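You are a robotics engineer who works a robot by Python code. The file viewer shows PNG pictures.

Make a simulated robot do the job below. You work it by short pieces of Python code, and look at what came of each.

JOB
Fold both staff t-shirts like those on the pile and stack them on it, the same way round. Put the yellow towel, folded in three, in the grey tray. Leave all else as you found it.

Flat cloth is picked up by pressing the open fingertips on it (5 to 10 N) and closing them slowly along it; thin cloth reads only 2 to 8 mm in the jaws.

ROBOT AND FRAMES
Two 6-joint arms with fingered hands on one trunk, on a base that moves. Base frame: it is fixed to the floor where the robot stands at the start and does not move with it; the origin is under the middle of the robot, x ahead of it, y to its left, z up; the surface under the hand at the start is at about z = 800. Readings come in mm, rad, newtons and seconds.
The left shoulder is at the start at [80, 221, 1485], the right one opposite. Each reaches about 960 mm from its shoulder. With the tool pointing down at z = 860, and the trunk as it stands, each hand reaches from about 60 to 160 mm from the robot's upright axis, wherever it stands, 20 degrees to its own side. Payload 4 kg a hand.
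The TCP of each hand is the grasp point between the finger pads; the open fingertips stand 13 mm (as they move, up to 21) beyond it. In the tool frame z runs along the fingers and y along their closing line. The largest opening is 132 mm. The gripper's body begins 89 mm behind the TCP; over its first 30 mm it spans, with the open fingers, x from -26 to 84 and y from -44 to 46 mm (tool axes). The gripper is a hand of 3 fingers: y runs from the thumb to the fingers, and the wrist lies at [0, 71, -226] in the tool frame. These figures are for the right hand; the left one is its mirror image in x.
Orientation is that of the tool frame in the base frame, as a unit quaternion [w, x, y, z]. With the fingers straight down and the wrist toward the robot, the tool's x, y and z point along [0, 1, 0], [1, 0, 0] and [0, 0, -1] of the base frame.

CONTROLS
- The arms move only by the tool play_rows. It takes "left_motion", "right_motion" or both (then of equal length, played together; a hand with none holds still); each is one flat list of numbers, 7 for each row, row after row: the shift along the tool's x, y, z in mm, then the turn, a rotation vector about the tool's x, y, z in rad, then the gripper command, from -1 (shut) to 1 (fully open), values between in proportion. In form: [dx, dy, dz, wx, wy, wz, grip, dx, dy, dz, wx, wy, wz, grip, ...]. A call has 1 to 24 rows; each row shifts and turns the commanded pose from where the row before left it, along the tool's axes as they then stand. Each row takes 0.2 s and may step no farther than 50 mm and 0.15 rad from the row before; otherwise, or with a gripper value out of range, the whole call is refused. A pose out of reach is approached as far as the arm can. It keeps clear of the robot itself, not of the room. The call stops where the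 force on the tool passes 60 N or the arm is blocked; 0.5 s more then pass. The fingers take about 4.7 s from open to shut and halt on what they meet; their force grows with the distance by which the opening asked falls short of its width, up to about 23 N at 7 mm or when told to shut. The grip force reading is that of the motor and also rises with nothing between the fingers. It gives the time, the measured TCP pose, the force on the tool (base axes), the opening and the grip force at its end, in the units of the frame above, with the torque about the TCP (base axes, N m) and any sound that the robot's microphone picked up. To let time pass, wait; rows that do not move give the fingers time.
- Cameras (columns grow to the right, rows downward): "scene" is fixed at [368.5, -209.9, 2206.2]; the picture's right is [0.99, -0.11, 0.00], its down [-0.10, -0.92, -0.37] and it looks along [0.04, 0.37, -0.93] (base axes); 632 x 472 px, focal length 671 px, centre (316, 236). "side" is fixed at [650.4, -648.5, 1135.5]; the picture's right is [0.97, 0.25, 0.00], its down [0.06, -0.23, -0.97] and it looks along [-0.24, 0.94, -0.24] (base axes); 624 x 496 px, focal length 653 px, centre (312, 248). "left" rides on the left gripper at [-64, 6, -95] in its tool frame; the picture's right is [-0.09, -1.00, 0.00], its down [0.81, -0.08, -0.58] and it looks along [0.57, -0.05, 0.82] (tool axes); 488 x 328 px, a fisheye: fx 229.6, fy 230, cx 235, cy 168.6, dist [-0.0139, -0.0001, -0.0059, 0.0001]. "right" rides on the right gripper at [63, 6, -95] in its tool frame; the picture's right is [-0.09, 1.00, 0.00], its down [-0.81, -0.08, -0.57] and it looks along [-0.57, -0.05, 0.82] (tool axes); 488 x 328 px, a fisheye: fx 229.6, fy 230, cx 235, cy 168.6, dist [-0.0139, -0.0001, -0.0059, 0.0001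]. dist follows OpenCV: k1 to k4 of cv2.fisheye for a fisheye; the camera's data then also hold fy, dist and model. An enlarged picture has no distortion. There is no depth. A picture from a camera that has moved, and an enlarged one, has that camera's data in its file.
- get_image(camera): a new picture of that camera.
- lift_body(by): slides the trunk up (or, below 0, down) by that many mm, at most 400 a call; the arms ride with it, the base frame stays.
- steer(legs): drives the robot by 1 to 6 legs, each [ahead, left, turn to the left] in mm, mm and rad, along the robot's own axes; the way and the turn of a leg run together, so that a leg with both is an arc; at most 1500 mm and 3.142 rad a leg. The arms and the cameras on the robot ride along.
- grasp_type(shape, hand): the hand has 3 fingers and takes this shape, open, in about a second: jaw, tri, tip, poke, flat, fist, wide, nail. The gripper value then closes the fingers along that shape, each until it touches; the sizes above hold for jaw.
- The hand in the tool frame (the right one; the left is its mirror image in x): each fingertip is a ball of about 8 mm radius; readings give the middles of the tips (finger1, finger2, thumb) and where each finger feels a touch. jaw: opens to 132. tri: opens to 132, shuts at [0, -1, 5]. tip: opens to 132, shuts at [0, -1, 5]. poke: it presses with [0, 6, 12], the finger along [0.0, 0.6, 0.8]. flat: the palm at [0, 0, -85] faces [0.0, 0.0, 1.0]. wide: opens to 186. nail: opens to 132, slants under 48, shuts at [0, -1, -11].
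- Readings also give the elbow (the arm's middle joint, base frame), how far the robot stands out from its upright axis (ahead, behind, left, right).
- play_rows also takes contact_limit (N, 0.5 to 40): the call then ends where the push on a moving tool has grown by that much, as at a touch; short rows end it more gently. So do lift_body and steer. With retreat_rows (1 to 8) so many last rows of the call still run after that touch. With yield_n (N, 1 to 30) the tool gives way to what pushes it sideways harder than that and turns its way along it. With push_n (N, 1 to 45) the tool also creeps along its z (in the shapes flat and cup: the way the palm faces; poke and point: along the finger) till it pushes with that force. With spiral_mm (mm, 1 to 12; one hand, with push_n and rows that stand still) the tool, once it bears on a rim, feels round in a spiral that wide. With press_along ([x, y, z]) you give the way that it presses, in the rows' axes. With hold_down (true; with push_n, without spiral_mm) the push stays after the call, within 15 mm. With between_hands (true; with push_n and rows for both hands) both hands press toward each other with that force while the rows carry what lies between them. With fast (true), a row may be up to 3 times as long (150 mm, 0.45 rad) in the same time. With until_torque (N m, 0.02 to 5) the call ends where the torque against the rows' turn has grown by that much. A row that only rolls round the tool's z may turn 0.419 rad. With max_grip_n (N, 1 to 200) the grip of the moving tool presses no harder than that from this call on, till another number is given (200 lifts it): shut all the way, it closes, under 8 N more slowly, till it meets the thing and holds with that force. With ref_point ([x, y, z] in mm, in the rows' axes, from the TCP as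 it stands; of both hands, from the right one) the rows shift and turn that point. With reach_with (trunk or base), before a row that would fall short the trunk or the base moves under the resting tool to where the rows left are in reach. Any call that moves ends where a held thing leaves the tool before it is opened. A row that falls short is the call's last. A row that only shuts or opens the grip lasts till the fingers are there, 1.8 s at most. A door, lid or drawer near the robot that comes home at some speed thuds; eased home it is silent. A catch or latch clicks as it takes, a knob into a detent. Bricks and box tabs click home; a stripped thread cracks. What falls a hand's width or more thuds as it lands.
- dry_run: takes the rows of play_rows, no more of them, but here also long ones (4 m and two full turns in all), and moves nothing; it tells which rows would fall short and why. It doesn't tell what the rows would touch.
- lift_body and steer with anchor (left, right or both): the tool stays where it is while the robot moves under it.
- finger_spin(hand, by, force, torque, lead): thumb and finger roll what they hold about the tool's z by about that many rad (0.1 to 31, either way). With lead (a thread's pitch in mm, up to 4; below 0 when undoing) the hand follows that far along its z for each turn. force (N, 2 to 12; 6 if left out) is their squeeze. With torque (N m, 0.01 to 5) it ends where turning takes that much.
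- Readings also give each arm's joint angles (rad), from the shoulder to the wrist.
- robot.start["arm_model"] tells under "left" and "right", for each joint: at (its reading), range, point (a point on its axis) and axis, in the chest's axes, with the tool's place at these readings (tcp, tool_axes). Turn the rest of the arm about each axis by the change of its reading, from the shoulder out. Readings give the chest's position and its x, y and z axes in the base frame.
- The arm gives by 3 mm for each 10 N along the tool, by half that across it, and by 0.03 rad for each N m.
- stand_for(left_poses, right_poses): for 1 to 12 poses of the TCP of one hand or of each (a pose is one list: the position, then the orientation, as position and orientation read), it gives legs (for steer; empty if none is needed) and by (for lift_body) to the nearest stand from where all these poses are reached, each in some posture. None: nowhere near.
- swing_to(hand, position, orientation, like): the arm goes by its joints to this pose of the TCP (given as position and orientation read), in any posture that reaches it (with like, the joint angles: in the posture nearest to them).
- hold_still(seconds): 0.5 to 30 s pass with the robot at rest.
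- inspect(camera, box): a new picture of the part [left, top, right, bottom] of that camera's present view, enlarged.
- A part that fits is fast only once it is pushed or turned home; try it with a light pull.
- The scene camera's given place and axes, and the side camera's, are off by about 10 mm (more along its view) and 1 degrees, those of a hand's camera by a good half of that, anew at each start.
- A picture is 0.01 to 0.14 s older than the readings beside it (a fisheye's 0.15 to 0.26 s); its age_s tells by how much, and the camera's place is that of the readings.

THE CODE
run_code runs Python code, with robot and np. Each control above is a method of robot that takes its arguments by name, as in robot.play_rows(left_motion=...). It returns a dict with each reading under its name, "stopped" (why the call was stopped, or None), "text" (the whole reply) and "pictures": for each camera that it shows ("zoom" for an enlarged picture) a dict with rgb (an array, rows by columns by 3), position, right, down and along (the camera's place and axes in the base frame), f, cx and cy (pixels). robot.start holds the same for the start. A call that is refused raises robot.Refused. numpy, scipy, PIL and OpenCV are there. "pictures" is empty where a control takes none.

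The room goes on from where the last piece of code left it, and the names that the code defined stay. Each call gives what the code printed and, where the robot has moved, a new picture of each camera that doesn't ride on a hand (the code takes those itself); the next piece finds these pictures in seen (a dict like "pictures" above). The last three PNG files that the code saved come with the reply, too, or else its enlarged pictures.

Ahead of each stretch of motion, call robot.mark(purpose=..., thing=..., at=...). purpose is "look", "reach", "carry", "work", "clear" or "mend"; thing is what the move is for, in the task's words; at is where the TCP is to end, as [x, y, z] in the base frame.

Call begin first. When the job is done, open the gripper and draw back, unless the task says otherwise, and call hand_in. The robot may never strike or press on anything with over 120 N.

Request:
begin()

```text
The code runs in /workdir/runs/start0.
time_s: 0.0
left_position: [728.1, 221.6, 953.4]
left_orientation: [0.175, 0.685, 0.685, 0.174]
left_force: [0.0, 0.0, 0.0]
left_ft_torque: [0.0, 0.0, 0.0]
left_gripper_width: 131.9
left_gripper_force: 0.1
left_shape: jaw
left_fingertips: [[-12.5, 74.2, 5.0], [11.3, 74.1, 5.3], [0.0, -74.7, 3.6]]
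left_joint angles: [0.0, 0.641, 0.0, 0.986, 0.0, -1.824, 0.0]
left_elbow: [335.0, 221.0, 1207.0]
right_position: [558.0, 103.9, 943.1]
right_orientation: [0.0, 0.707, 0.707, -0.001]
right_force: [0.0, 0.0, 0.0]
right_ft_torque: [0.0, 0.0, 0.0]
right_gripper_width: 131.9
right_gripper_force: 0.2
right_shape: jaw
right_fingertips: [[11.9, 74.8, 4.8], [-12.3, 73.6, 5.3], [0.6, -74.8, 3.4]]
right_joint angles: [-0.536, 0.824, 0.0, 0.604, 0.372, -2.021, 0.597]
right_elbow: [339.0, -67.0, 1257.0]
trunk travel left (down, up): [-737.0, 103.0]
robot x, y, heading: [2.6, -0.1, 0.0]
stands out: [810.0, 290.0, 290.0, 320.0]
chest position: [5.2, 1.4, 1484.5]
chest axes: [[1.0, 0.0, -0.0035], [0.0, 1.0, -0.0009], [0.0035, 0.0009, 1.0]]
at 0 s; pictures: scene, side
```

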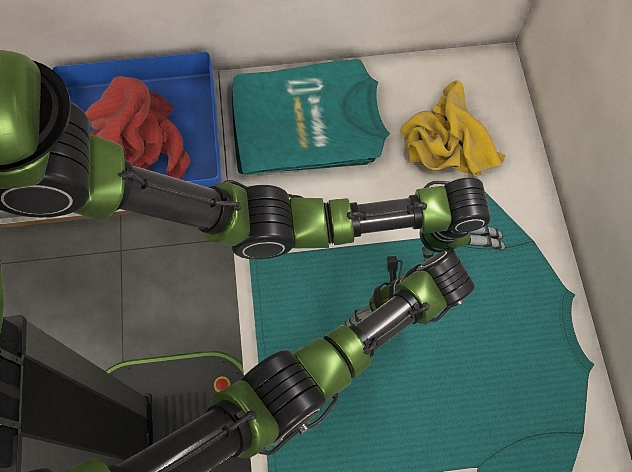

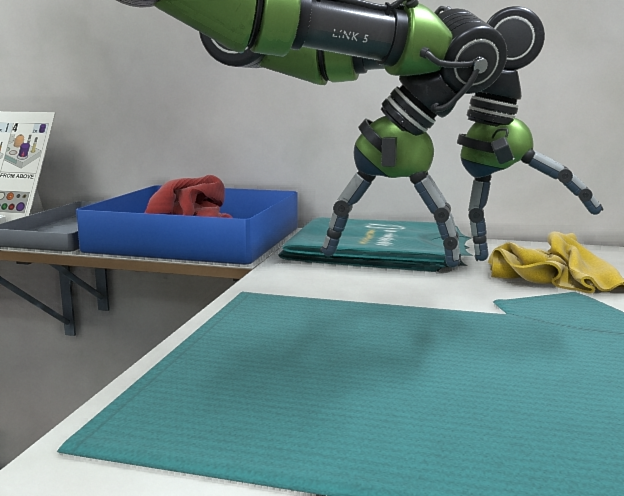

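```python
from PIL import Image
import json
print(robot.start.keys())
print(robot.start['arm_model'])
def save(p,name,scale=1):
    im=Image.fromarray(np.asarray(p['rgb']).astype(np.uint8))
    if scale!=1: im=im.resize((int(im.width*scale),int(im.height*scale)),Image.LANCZOS)
    im.save(name)
P={}
for c in ['scene','left','right']:
    r=robot.get_image(camera=c)
    p=r['pictures'][c]; P[c]=p
    print(c,{k:v for k,v in p.items() if k!='rgb'})
    save(p,c+'.png',2)
```

```text
dict_keys(['stopped', 'text', 'time_s', 'left_position', 'left_orientation', 'left_force', 'left_ft_torque', 'left_gripper_width', 'left_gripper_force', 'left_shape', 'left_fingertips', 'left_joint angles', 'left_elbow', 'right_position', 'right_orientation', 'right_force', 'right_ft_torque', 'right_gripper_width', 'right_gripper_force', 'right_shape', 'right_fingertips', 'right_joint angles', 'right_elbow', 'trunk travel left (down, up)', 'robot x, y, heading', 'stands out', 'chest position', 'chest axes', 'pictures', 'arm_model'])
{'left': {'at': [-0.00017, 0.64071, 0.0, 0.98646, 0.0, -1.82352, 0.0], 'range': [[-1.8675, 1.8675], [-1.15192, 2.16421], [0.0, 0.0], [0.03491, 2.56563], [-2.86234, 2.86234], [-2.00713, 2.00713], [-3.00197, 3.00197]], 'point': [[74.4, 219.3, 104.2], [74.8, 219.4, 0.6], [142.3, 219.5, -89.3], [330.3, 219.6, -276.4], [441.9, 219.7, -307.7], [674.0, 219.6, -293.8], [660.6, 219.7, -362.5]], 'axis': [[-0.0035, -0.0009, 1.0], [-0.0002, -1.0, -0.0009], [0.0, 0.0, 0.0], [-0.0002, -1.0, -0.0009], [-0.9982, 0.0002, -0.06], [-0.0002, -1.0, -0.0009], [0.1916, -0.0009, 0.9815]], 'slides': [False, False, False, False, False, False, False], 'tcp': [721.4, 219.8, -525.4], 'tool_axes': [[0.0002, 1.0, 0.0009], [0.875, -0.0006, 0.4841], [0.4841, 0.0007, -0.875]]}, 'right': {'at': [-0.53634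, 0.82292, 0.0, 0.60441, 0.37228, -2.02161, 0.59655], 'range': [[-1.8675, 1.8675], [-1.15192, 2.16421], [0.0, 0.0], [0.03491, 2.56563], [-2.86234, 2.86234], [-2.00713, 2.00713], [-3.00197, 3.00197]], 'point': [[74.4, -222.3, 103.8], [74.8, -222.2, 0.2], [145.9, -180.0, -76.0], [334.1, -68.3, -225.9], [422.7, -15.7, -278.8], [620.7, 102.0, -311.2], [576.0, 102.0, -365.1]], 'axis': [[0.0035, 0.0009, -1.0], [0.511, -0.8596, 0.001], [0.0, 0.0, 0.0], [0.511, -0.8596, 0.001], [0.8512, 0.5059, -0.1394], [0.4327, -0.8269, -0.3592], [-0.6383, 0.0005, -0.7698]], 'slides': [False, False, False, False, False, False, False], 'tcp': [551.3, 102.1, -537.2], 'tool_axes': [[-0.0002, 1.0, 0.0008], [1.0, 0.0002, 0.0059], [0.0059, 0.0008, -1.0]]}}
scene {'position': array([ 368.5, -209.9, 2206.2]), 'right': array([ 0.9939, -0.1102,  0.    ]), 'down': array([-0.1023, -0.923 , -0.3709]), 'along': array([ 0.0409,  0.3686, -0.9287]), 'f': 671.4, 'cx': 316.0, 'cy': 236.0, 'age_s': 0.033}
left {'position': array([ 688.2,  157.8, 1039.2]), 'right': array([-0.8748, -0.093 , -0.4754]), 'down': array([-0.3406,  0.8159,  0.4673]), 'along': array([ 0.3444,  0.5707, -0.7454]), 'f': 229.6, 'cx': 235.0, 'cy': 168.6, 'fy': 230.0, 'dist': array([-0.0139, -0.0001, -0.0059,  0.0001]), 'model': 'fisheye', 'age_s': 0.189}
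right {'position': array([ 564.5,  167.8, 1037.7]), 'right': array([ 0.9956, -0.0932, -0.0013]), 'down': array([-0.0754, -0.8131,  0.5772]), 'along': array([-0.0548, -0.5746, -0.8166]), 'f': 229.6, 'cx': 235.0, 'cy': 168.6, 'fy': 230.0, 'dist': array([-0.0139, -0.0001, -0.0059,  0.0001]), 'model': 'fisheye', 'age_s': 0.198}
at 0 s; pictures: scene.png, left.png, right.png
```

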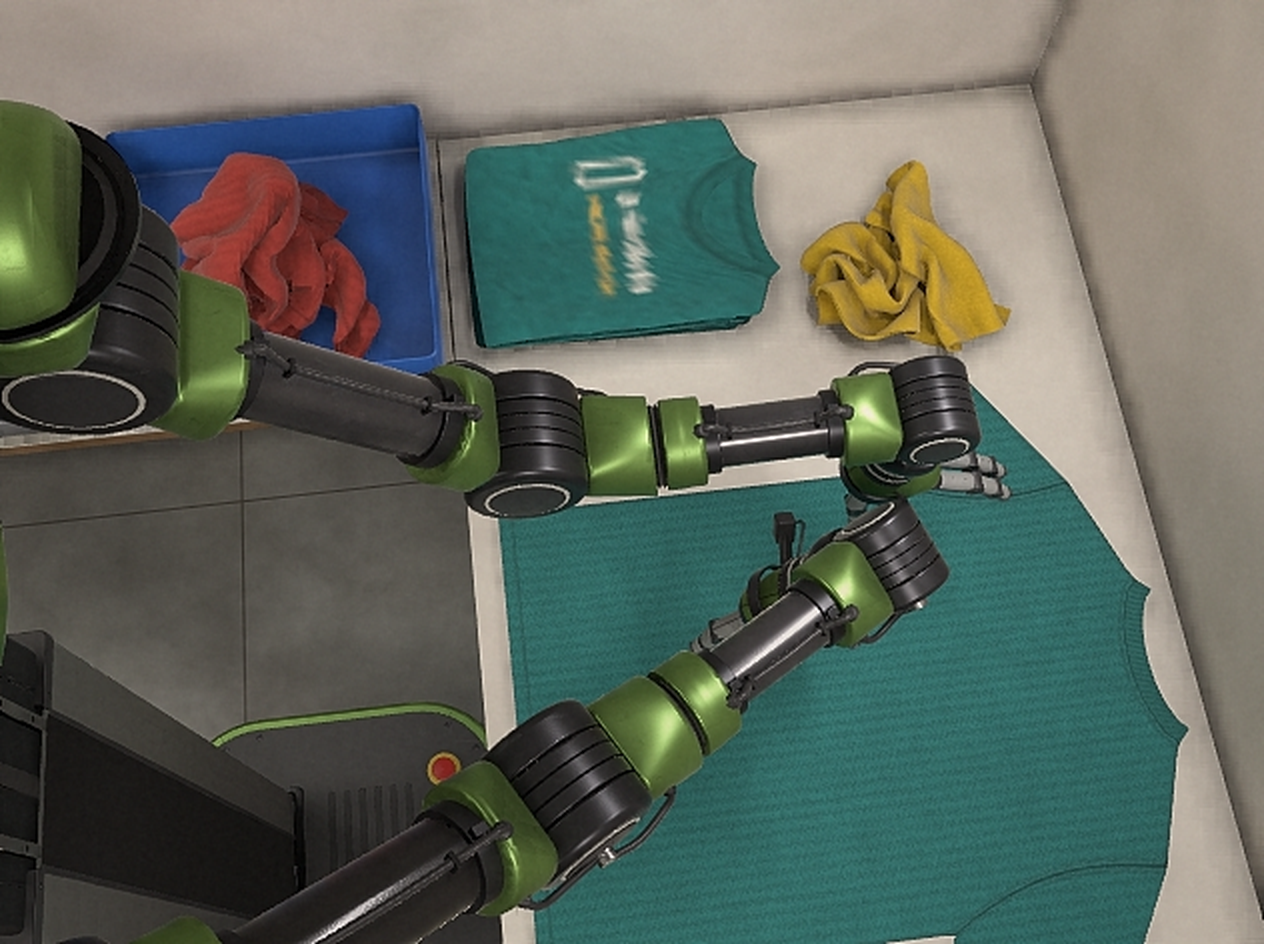

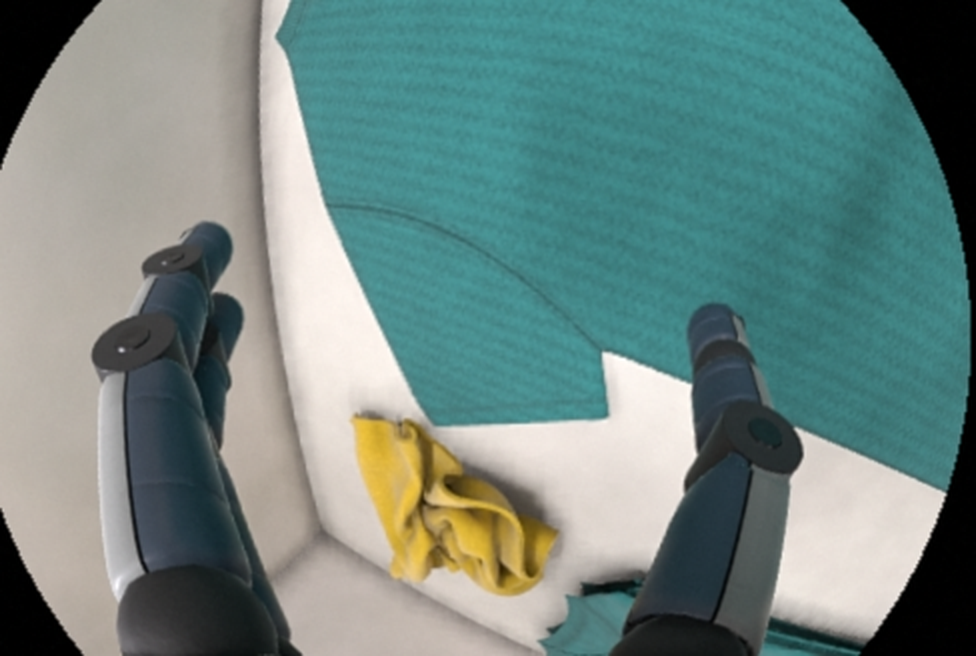

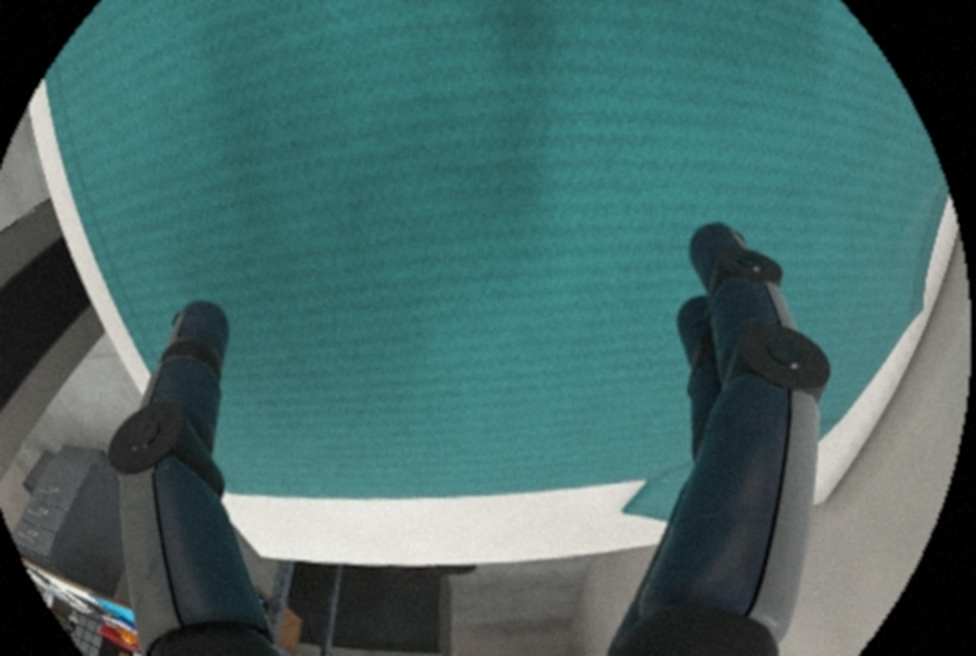

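```python
def zoom(cam,box,name):
    r=robot.inspect(camera=cam,box=box)
    p=r['pictures']['zoom']; save(p,name); return p
z1=zoom('scene',[220,40,400,190],'z1.png')
z2=zoom('side',[260,190,500,300],'z2.png')
z3=zoom('side',[0,380,200,496],'z3.png')
print({k:v for k,v in z1.items() if k!='rgb'}, z1['rgb'].shape)
```

```text
{'position': array([ 368.5, -209.9, 2206.2]), 'right': array([ 0.9939, -0.1102,  0.    ]), 'down': array([-0.1023, -0.923 , -0.3709]), 'along': array([ 0.0409,  0.3686, -0.9287]), 'f': 2112.8, 'cx': 334.9, 'cy': 616.7, 'age_s': 0.033} (472, 632, 3)
at 0 s; pictures: z1.png, z2.png, z3.png
```

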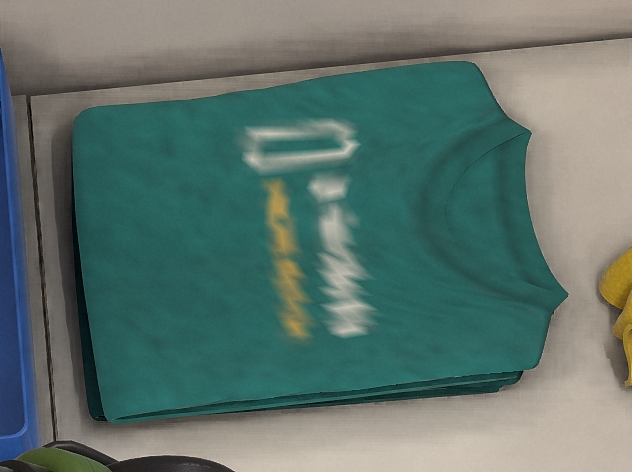

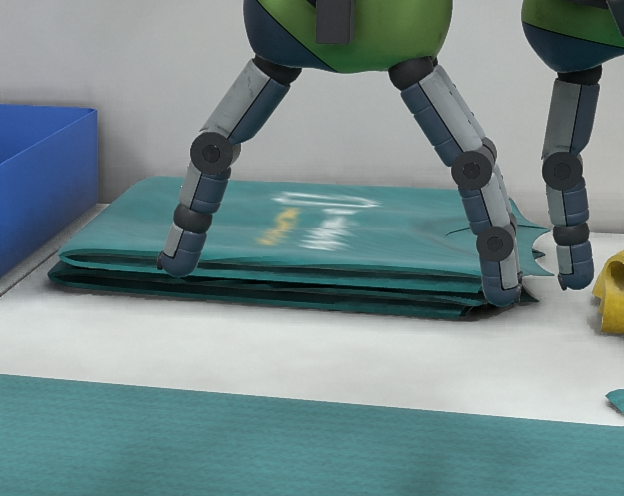

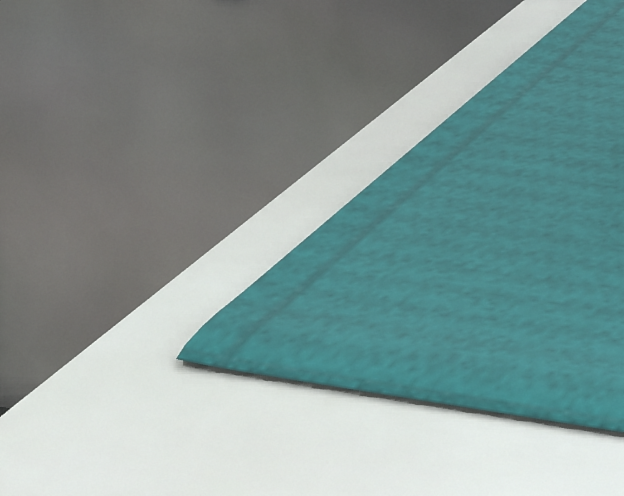

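```python
z1=zoom('scene',[40,40,240,200],'z1.png')
z2=zoom('side',[0,100,250,300],'z2.png')
z3=zoom('side',[470,220,624,340],'z3.png')
```

```text
at 0 s; pictures: z1.png, z2.png, z3.png
```

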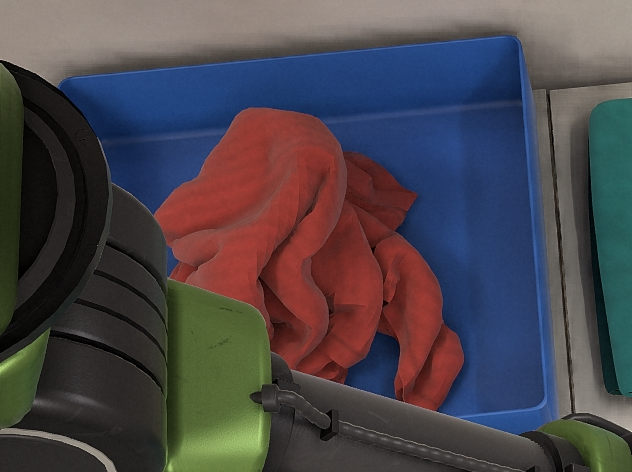

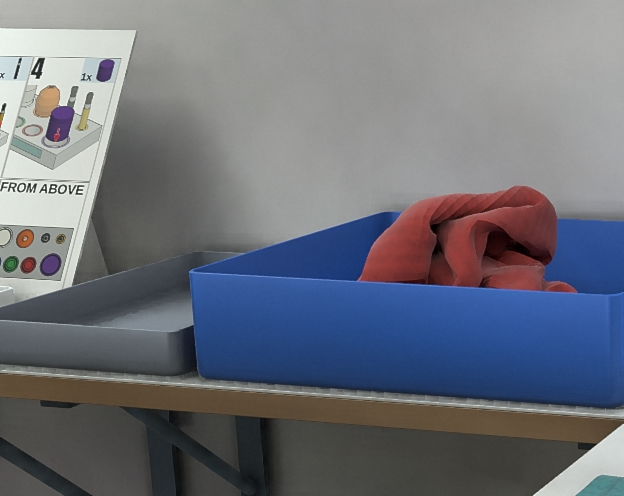

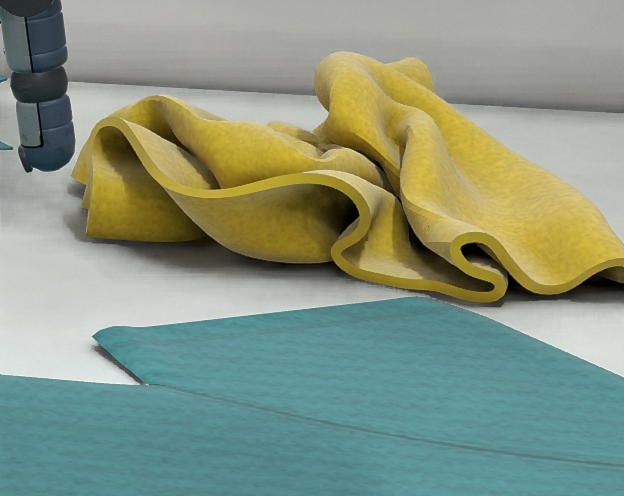

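```python
z1=zoom('right',[0,150,240,328],'z1.png')
z2=zoom('right',[100,200,400,328],'z2.png')
z3=zoom('scene',[500,240,632,400],'z3.png')
```

```text
at 0 s; pictures: z1.png, z2.png, z3.png
```

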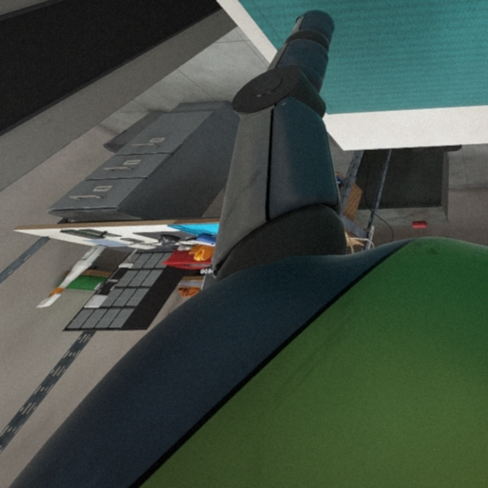

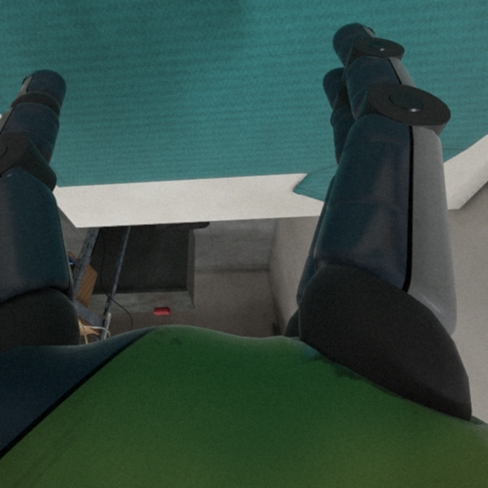

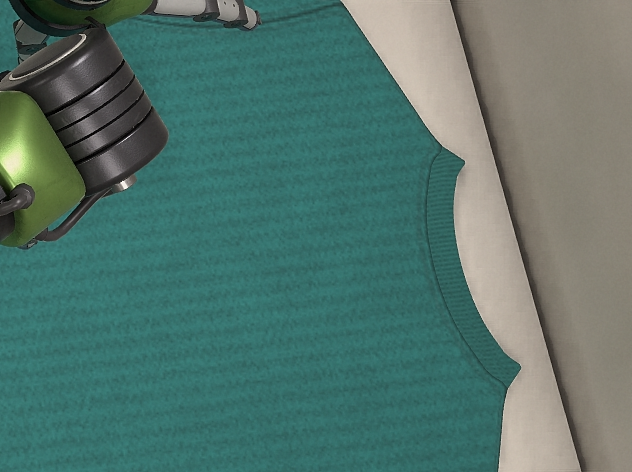

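```python
import cv2
from scipy.spatial.transform import Rotation as Rot
from PIL import ImageDraw
def proj(p,X):
    X=np.asarray(X,float); d=X-np.asarray(p['position'])
    x=d@np.asarray(p['right']); y=d@np.asarray(p['down']); z=d@np.asarray(p['along'])
    if p.get('model')=='fisheye':
        r=np.hypot(x,y); th=np.arctan2(r,z); k=p['dist']
        td=th*(1+k[0]*th**2+k[1]*th**4+k[2]*th**6+k[3]*th**8)
        s=td/np.maximum(r,1e-9)
        u=p['cx']+p['f']*x*s; v=p['cy']+p['fy']*y*s
        bad=th>1.3
        return np.stack([np.where(bad,-1e4,u),np.where(bad,-1e4,v)],-1)
    zz=np.where(z>1,z,1e-6)
    return np.stack([p['cx']+p['f']*x/zz,p['cy']+p.get('fy',p['f'])*y/zz],-1)
def ray(p,u,v):
    a=(u-p['cx'])/p['f']; b=(v-p['cy'])/p.get('fy',p['f'])
    if p.get('model')=='fisheye':
        td=np.hypot(a,b); th=td; k=p['dist']
        for _ in range(20):
            th=td/(1+k[0]*th**2+k[1]*th**4+k[2]*th**6+k[3]*th**8)
        s=np.sin(th)/max(td,1e-9); d=np.array([a*s,b*s,np.cos(th)])
    else: d=np.array([a,b,1.])
    D=d[0]*np.asarray(p['right'])+d[1]*np.asarray(p['down'])+d[2]*np.asarray(p['along'])
    return D/np.linalg.norm(D)
def onz(p,u,v,z=800):
    D=ray(p,u,v); o=np.asarray(p['position']); return o+D*(z-o[2])/D[2]
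def ortho(p,name=None,xr=(150,1100),yr=(-500,850),z=800,s=0.9,grid=100,marks=()):
    # picture: right = +x, up = +y
    W=int((xr[1]-xr[0])*s); H=int((yr[1]-yr[0])*s)
    xs=xr[0]+(np.arange(W)+.5)/s; ys=yr[1]-(np.arange(H)+.5)/s
    X,Y=np.meshgrid(xs,ys); uv=proj(p,np.stack([X,Y,np.full_like(X,z)],-1)).astype(np.float32)
    out=cv2.remap(np.asarray(p['rgb']).astype(np.uint8),uv[...,0],uv[...,1],cv2.INTER_CUBIC)
    if name:
        im=Image.fromarray(out); d=ImageDraw.Draw(im,'RGBA')
        if grid:
            for x in range(int(np.ceil(xr[0]/grid))*grid,int(xr[1])+1,grid):
                d.line([((x-xr[0])*s,0),((x-xr[0])*s,H)],fill=(255,255,255,70)); d.text(((x-xr[0])*s+2,2),str(x),fill=(255,255,0,255))
            for y in range(int(np.ceil(yr[0]/grid))*grid,int(yr[1])+1,grid):
                d.line([(0,(yr[1]-y)*s),(W,(yr[1]-y)*s)],fill=(255,255,255,70)); d.text((2,(yr[1]-y)*s+2),str(y),fill=(255,255,0,255))
        for m in marks:
            a,b=(m[0]-xr[0])*s,(yr[1]-m[1])*s; d.ellipse([a-3,b-3,a+3,b+3],outline=(255,0,255,255))
        im.save(name)
    return out
P['side']=robot.get_image(camera='side')['pictures']['side']
ortho(P['scene'],'o1.png',xr=(-300,1100))
ortho(P['left'],'o2.png')
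ortho(P['right'],'o3.png');
```

```text
at 0 s; pictures: o1.png, o2.png, o3.png
```

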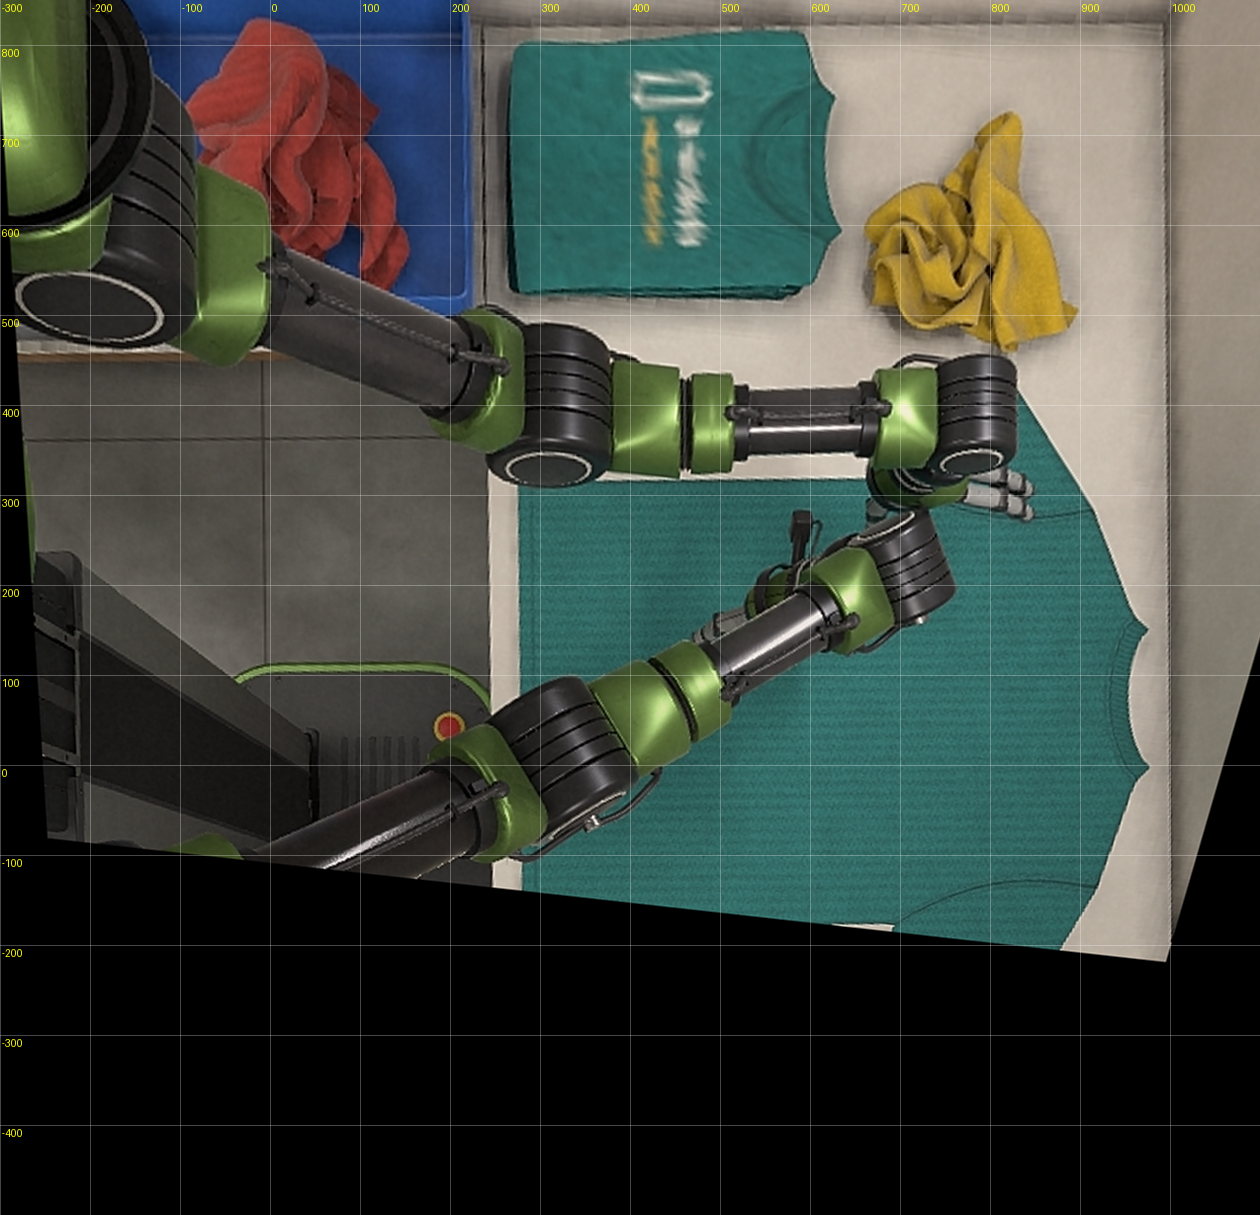

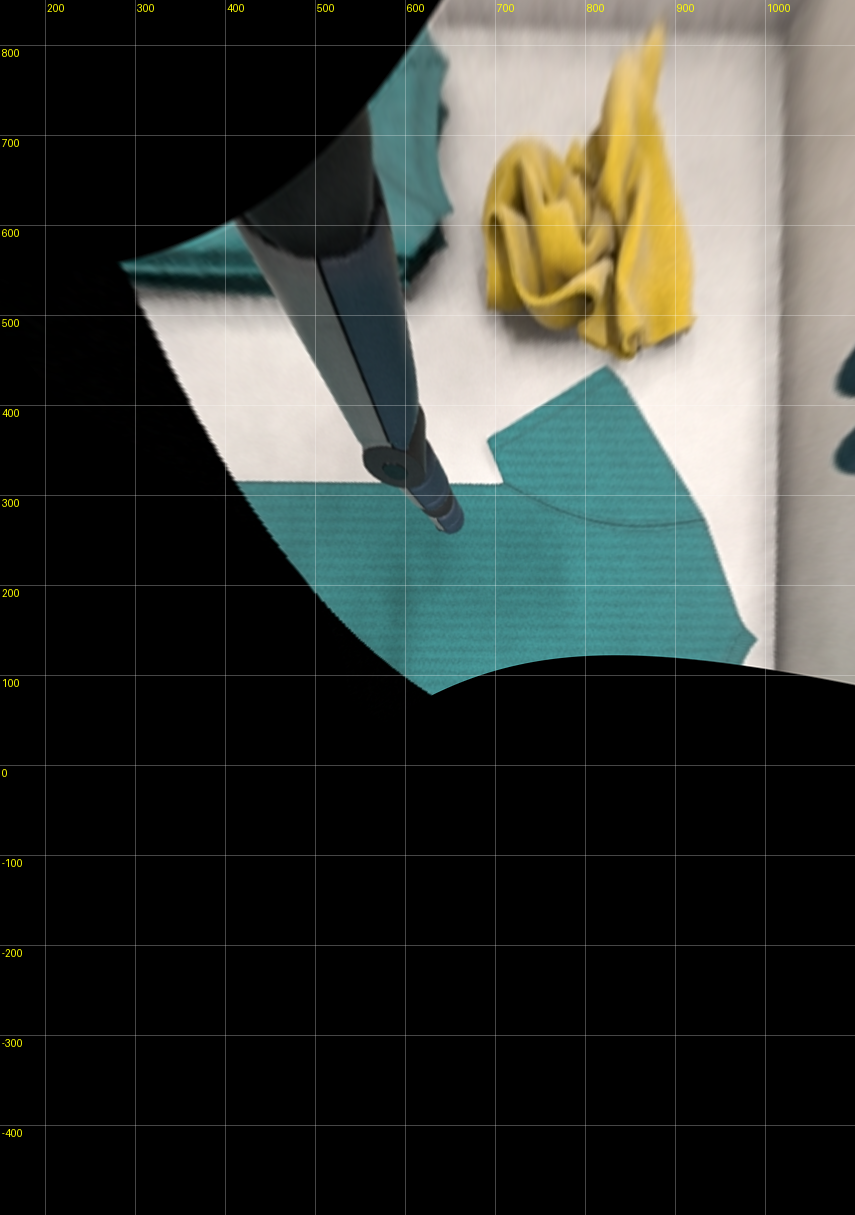

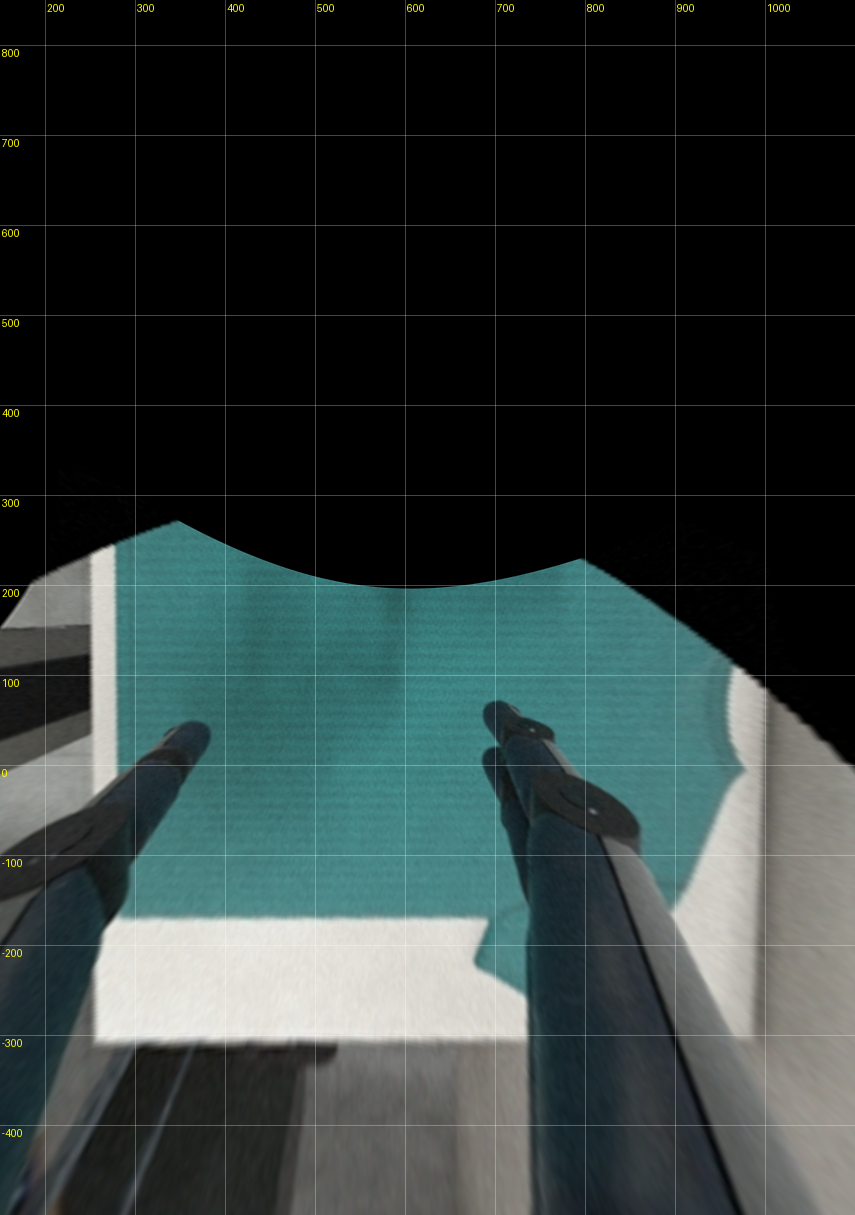

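```python
import time, os
print(os.cpu_count())
AM=robot.start['arm_model']
IDX=[0,1,3,4,5,6]
def rotm(a,t):
    x,y,z=a; c=np.cos(t); s=np.sin(t); C=1-c
    return np.array([[c+x*x*C,x*y*C-z*s,x*z*C+y*s],[y*x*C+z*s,c+y*y*C,y*z*C-x*s],[z*x*C-y*s,z*y*C+x*s,c+z*z*C]])
MD={}
for h in AM:
    m=AM[h]
    U,_,Vt=np.linalg.svd(np.array(m['tool_axes']).T)
    MD[h]=dict(at=np.array(m['at'])[IDX],rng=np.array(m['range'])[IDX],pt=np.array(m['point'])[IDX],ax=np.array([np.array(m['axis'][i])/np.linalg.norm(m['axis'][i]) for i in IDX]),tcp=np.array(m['tcp']),R=U@Vt)
def fk(h,q):
    m=MD[h]; R=np.eye(3); t=np.zeros(3); pts=[]; axs=[]
    for i in range(6):
        pts.append(R@m['pt'][i]+t); axs.append(R@m['ax'][i])
        Ri=rotm(m['ax'][i],q[i]-m['at'][i]); t=R@(m['pt'][i]-Ri@m['pt'][i])+t; R=R@Ri
    return R@m['tcp']+t,R@m['R'],np.array(pts),np.array(axs)
def ik(h,p,R,q0,it=60):
    m=MD[h]; q=np.array(q0,float)
    for k in range(it):
        pp,RR,pts,axs=fk(h,q)
        e=np.r_[p-pp,200*Rot.from_matrix(R@RR.T).as_rotvec()]
        if np.linalg.norm(e)<0.3: break
        J=np.vstack([np.cross(axs,pp-pts).T,200*axs.T])
        dq=np.linalg.solve(J.T@J+np.eye(6)*50,J.T@e)
        n=np.abs(dq).max()
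        if n>0.4: dq*=0.4/n
        q=np.clip(q+dq,m['rng'][:,0],m['rng'][:,1])
    return q,np.linalg.norm(e)
for h in MD:
    p,R,pts,axs=fk(h,MD[h]['at'])
    print(h,'wrist pts in tool',np.round((pts[4:]-p)@R,1),'axis6 in tool',np.round(axs[5]@R,3))
    p,R,pts,axs=fk(h,np.zeros(6)); print(np.round(p),np.round(R,2),np.round(pts),np.round(axs,2))
```

```text
2
left wrist pts in tool [[  -0.    70.6 -225.6]
 [   0.    25.7 -172. ]] axis6 in tool [ 0.     0.643 -0.766]
[ 169.  220. -934.] [[ 0.    0.76  0.65]
 [ 1.   -0.    0.  ]
 [ 0.    0.65 -0.76]] [[  74.  219.  104.]
 [  75.  219.    1.]
 [ 114.  220. -374.]
 [  77.  220. -484.]
 [  77.  220. -716.]
 [  78.  220. -786.]] [[-0. -0.  1.]
 [-0. -1. -0.]
 [-0. -1. -0.]
 [-0. -0.  1.]
 [-0. -1. -0.]
 [-0. -0.  1.]]
right wrist pts in tool [[ 1.000e-01  7.070e+01 -2.256e+02]
 [ 0.000e+00  2.570e+01 -1.720e+02]] axis6 in tool [ 0.    -0.643  0.766]
[ 169. -221. -935.] [[-0.    0.76  0.65]
 [ 1.   -0.    0.  ]
 [ 0.    0.65 -0.76]] [[  74. -222.  104.]
 [  75. -222.    0.]
 [ 114. -222. -375.]
 [  76. -222. -484.]
 [  77. -222. -717.]
 [  78. -221. -787.]] [[ 0.  0. -1.]
 [ 0. -1. -0.]
 [ 0. -1. -0.]
 [ 0.  0. -1.]
 [ 0. -1. -0.]
 [ 0.  0. -1.]]
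at 0 s; pictures: none, as the robot has not moved
```

```python
def Rtool(yaw,lean=0.0,leandir=0.0):
    # fingers down; tool y (thumb->fingers) points along world angle yaw (deg); then fingers lean by `lean` deg toward world angle leandir
    a=np.radians(yaw); y=np.array([np.cos(a),np.sin(a),0]); z=np.array([0,0,-1.]); R=np.stack([np.cross(y,z),y,z],1)
    if lean:
        b=np.radians(leandir); ax=np.cross(z,[np.cos(b),np.sin(b),0]); R=rotm(ax,np.radians(lean))@R
    return R
def ik_all(h,p,R):
    # analytic-ish: wrist centre, then wrist
    m=MD[h]; sols=[]
    w=p+R@np.array([0,70.7,-225.6]); sh=m['pt'][1]
    d=w-sh; yaw=np.arctan2(d[1],d[0]); sg=1 if h=='left' else -1
    L1=np.hypot(39,375); L2=np.hypot(37,342); r=np.hypot(d[0],d[1]); D=np.hypot(r,d[2])
    if D>L1+L2: return []
    ca=(L1**2+D**2-L2**2)/(2*L1*D); ce=(L1**2+L2**2-D**2)/(2*L1*L2)
    if abs(ca)>1: return []
    q1=np.arctan2(r,-d[2])-np.arccos(ca)-np.arctan2(39,375); q2=np.pi-np.arccos(ce)+np.arctan2(39,375)+np.arctan2(37,342)
    q=np.array([sg*yaw,q1,q2,0,0,0]); _,R0,_,axs=fk(h,q)
    F=np.stack([axs[3],axs[4],np.cross(axs[3],axs[4])],1)
    e=Rot.from_matrix(F.T@R@R0.T@F).as_euler('XYX')
    for a,b,c in [e,(e[0]+np.pi,-e[1],e[2]+np.pi)]:
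        qq=q.copy(); qq[3:]=[(a+np.pi)%(2*np.pi)-np.pi,b,(c+np.pi)%(2*np.pi)-np.pi]
        mg=np.minimum(qq-m['rng'][:,0],m['rng'][:,1]-qq).min()
        if mg>0: sols.append((qq,mg))
    return sols
for h in MD:
    p,R,_,_=fk(h,MD[h]['at']+[0,0,0,0,.1,0]); print(h,MD[h]['at'],ik_all(h,p,R))
def table(h,pt,dzs=(0,-100,-200,-300),base=(0,0)):
    for dz in dzs:
        c=np.array([5+base[0],1+base[1],1484.5+dz]); s=''
        for yaw in range(-180,180,15):
            so=ik_all(h,np.array(pt)-c,Rtool(yaw))
            s+=('%d%s '%(yaw,''.join('-' if q[4]<0 else '+' for q,mg in so if mg>0.05))) if any(mg>0.05 for q,mg in so) else ''
        print(h,pt,dz,s)
table('left',[810,420,813]); table('left',[810,-10,813]); table('right',[300,310,813]); table('right',[300,100,813])
```

```text
left [-1.70000e-04  6.40710e-01  9.86460e-01  0.00000e+00 -1.82352e+00
  0.00000e+00] [(array([ 3.34299498e-04,  6.41641369e-01,  9.86636832e-01, -8.03103825e-05,
       -1.72462817e+00, -5.40777256e-04]), np.float64(0.2825018279253839))]
right [-0.53634  0.82292  0.60441  0.37228 -2.02161  0.59655] [(array([-0.5358479 ,  0.82330758,  0.60536322, -2.76944004,  1.92310903,
       -2.54505987]), np.float64(0.08402097044821777)), (array([-0.5358479 ,  0.82330758,  0.60536322,  0.37215262, -1.92310903,
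        0.59653278]), np.float64(0.08402097044821777))]
left [810, 420, 813] 0 
left [810, 420, 813] -100 
left [810, 420, 813] -200 
left [810, 420, 813] -300 -180- -150- -135+- 165+- 
left [810, -10, 813] 0 
left [810, -10, 813] -100 
left [810, -10, 813] -200 
left [810, -10, 813] -300 -180- 135+- 150- 
right [300, 310, 813] 0 -180+- -165+- -150+- -135+- -120- -105- -90+- -75+- -60+- -45+- 
right [300, 310, 813] -100 -180+- -165+- -150+- -135- -90+- -75+- -60+- -45+- -30+- -15+- 0+- 15+- 120+- 135+- 150+- 165+- 
right [300, 310, 813] -200 -180+- -165+- -150+- -135- -90- -75+- -60+- -45+- -30+- -15+- 150+- 165+- 
right [300, 310, 813] -300 -180+- -165+- -150+- -135- -90- -75+- -60+- -45+- -30+- 165+- 
right [300, 100, 813] 0 -180+- -165+- -150+- -135- -105+- -90+- -75+- -60+- -45+- -30+- -15+- 0+- 105+- 120+- 135+- 150+- 165+- 
right [300, 100, 813] -100 -180+- -165+- -150+- -135- -105- -90+- -75+- -60+- -45+- -30+- 135+- 150+- 165+- 
right [300, 100, 813] -200 -180+- -165+- -150+- -135- -105- -90+- -75+- -60+- -45+- 165+- 
right [300, 100, 813] -300 -180+- -165+- -150+- -105- -90+- -75+-
at 0 s; pictures: none, as the robot has not moved
```

```python
def quat(R):
    q=Rot.from_matrix(R).as_quat(); return [float(q[3]),float(q[0]),float(q[1]),float(q[2])]
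def pose(p,R): return [float(v) for v in p]+quat(R)
for L,Rr in [([pose([810,420,813],Rtool(-90)),pose([810,-10,813],Rtool(-90))],[pose([300,310,813],Rtool(-90)),pose([300,100,813],Rtool(-90))]),
            ([pose([930,190,813],Rtool(180))],[pose([930,-50,813],Rtool(180))]),
            ([pose([930,190,813],Rtool(0))],[pose([930,-50,813],Rtool(0))])]:
    try:
        r=robot.stand_for(left_poses=L,right_poses=Rr); print(r['text'])
    except Exception as e: print('ERR',e)
ortho(P['side'],'o1.png',xr=(-700,1100),yr=(-400,900),s=0.7)
z=zoom('scene',[0,290,290,472],'z1.png')
z=zoom('right',[0,20,130,260],'z2.png')
```

```text
legs: [[150.0, 150.0, 0.0], [0.0, 0.0, -1.047]]
by: -100.0
legs: [[225.0, 75.0, 0.0], [0.0, 0.0, -0.262]]
by: -300.0
legs: None
by: None
at 0 s; pictures: scene, side, o1.png, z1.png, z2.png
```

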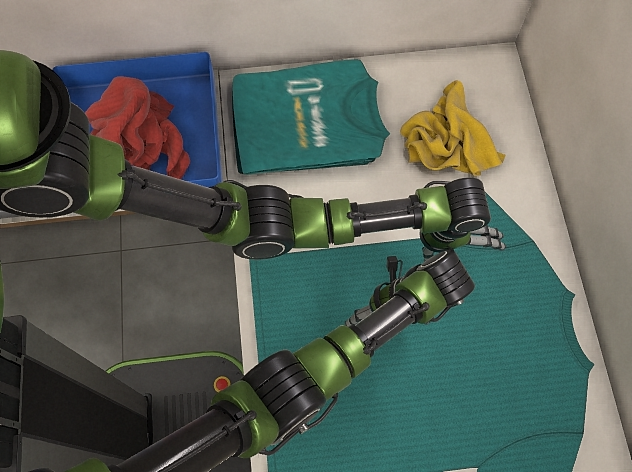

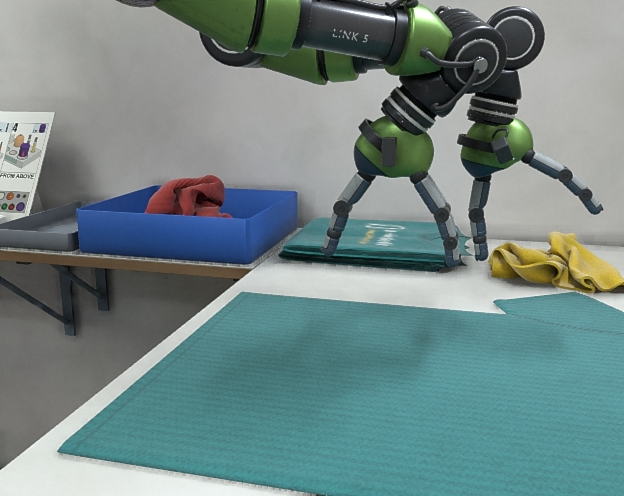

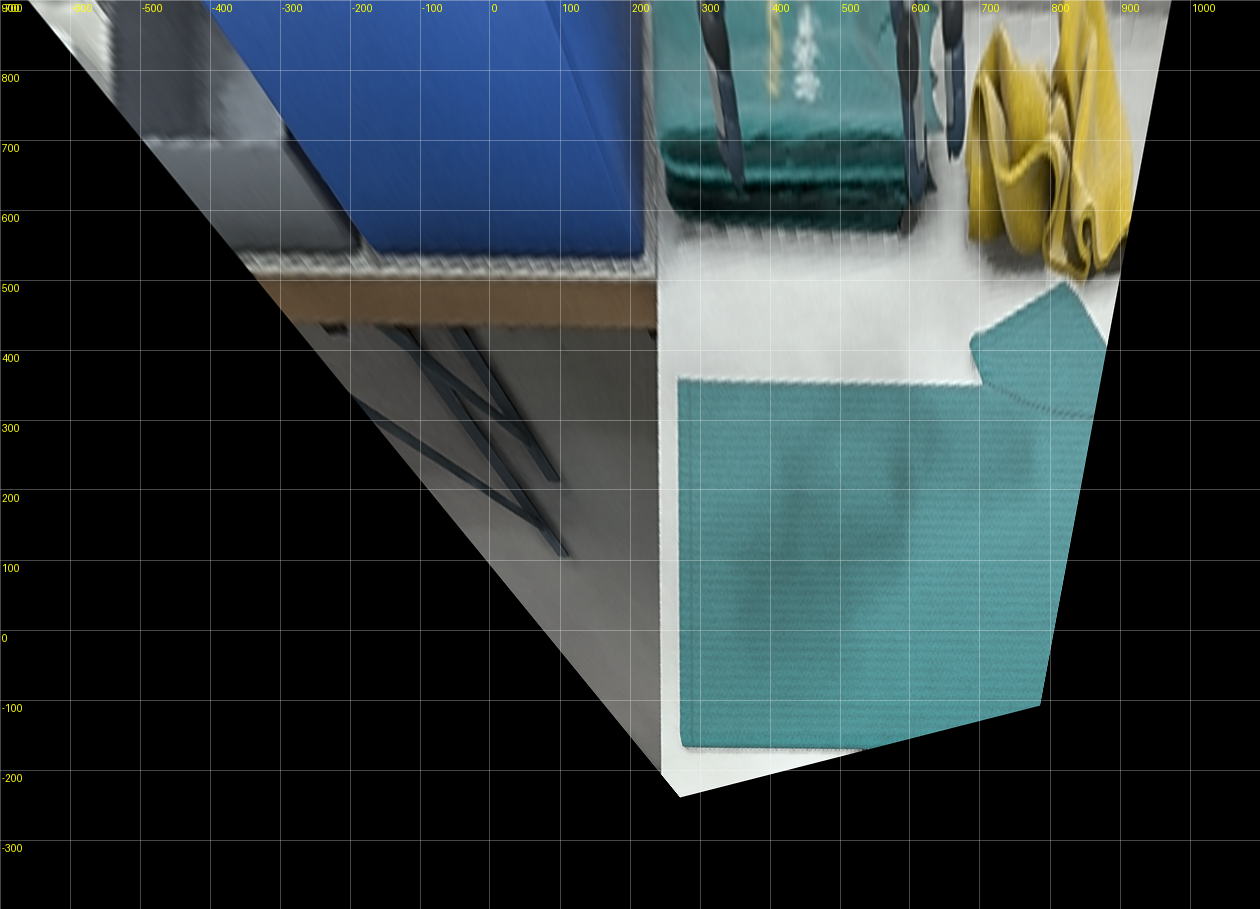

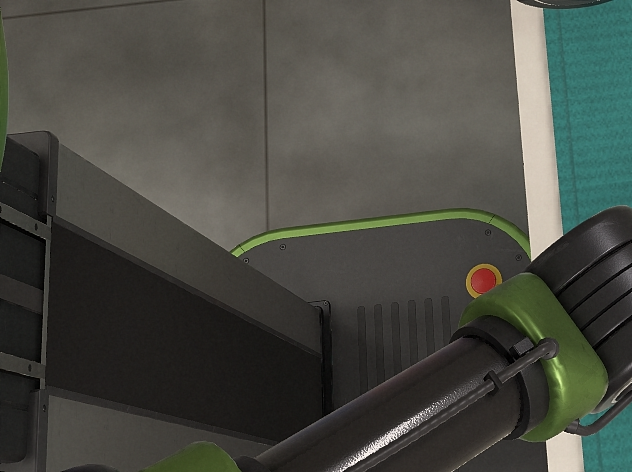

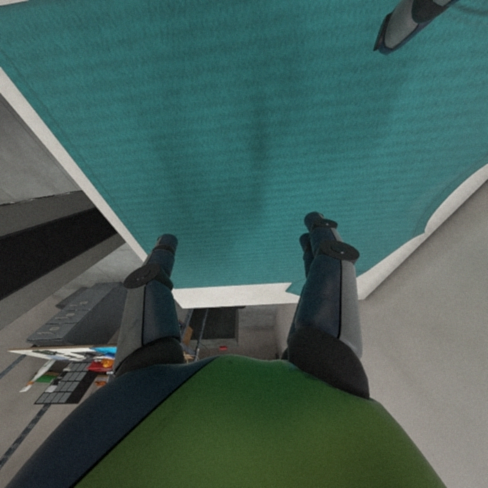

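```python
for x in (650,700,750,800,850,900):
    r=robot.stand_for(left_poses=[pose([x,250,813],Rtool(0))],right_poses=[pose([x,-190,813],Rtool(0))]); print(x,r['text'].replace('\n',' '))
for x in (-700,-1000):
    r=robot.stand_for(left_poses=[pose([x-150,650,850],Rtool(90))],right_poses=[pose([x+150,650,850],Rtool(90))]); print(x,r['text'].replace('\n',' '))
r=robot.stand_for(left_poses=[pose([300,-170,813],Rtool(90)),pose([300,310,813],Rtool(90,20,90))],right_poses=[pose([810,-280,813],Rtool(90)),pose([810,420,813],Rtool(90,30,90))]); print(r['text'])
r=robot.dry_run(left_motion=[0,0,30,0,0,0,1]); print(r['text'])
```

```text
650 legs: [[300.0, 300.0, 0.0]] by: 0.0
700 legs: None by: None
750 legs: None by: None
800 legs: None by: None
850 legs: None by: None
900 legs: None by: None
-700 legs: None by: None
-1000 legs: [[-975.0, 300.0, 0.0], [0.0, 0.0, 1.571]] by: 100.0
legs: [[150.0, 150.0, 0.0], [0.0, 0.0, 0.524]]
by: -200.0
every row is in reach
left fingertips at the last pose, as now bent (base frame): [[808.0, 209.0, 959.0], [808.0, 233.0, 959.0], [677.0, 221.0, 889.0]]
at 0 s; pictures: scene, side
```

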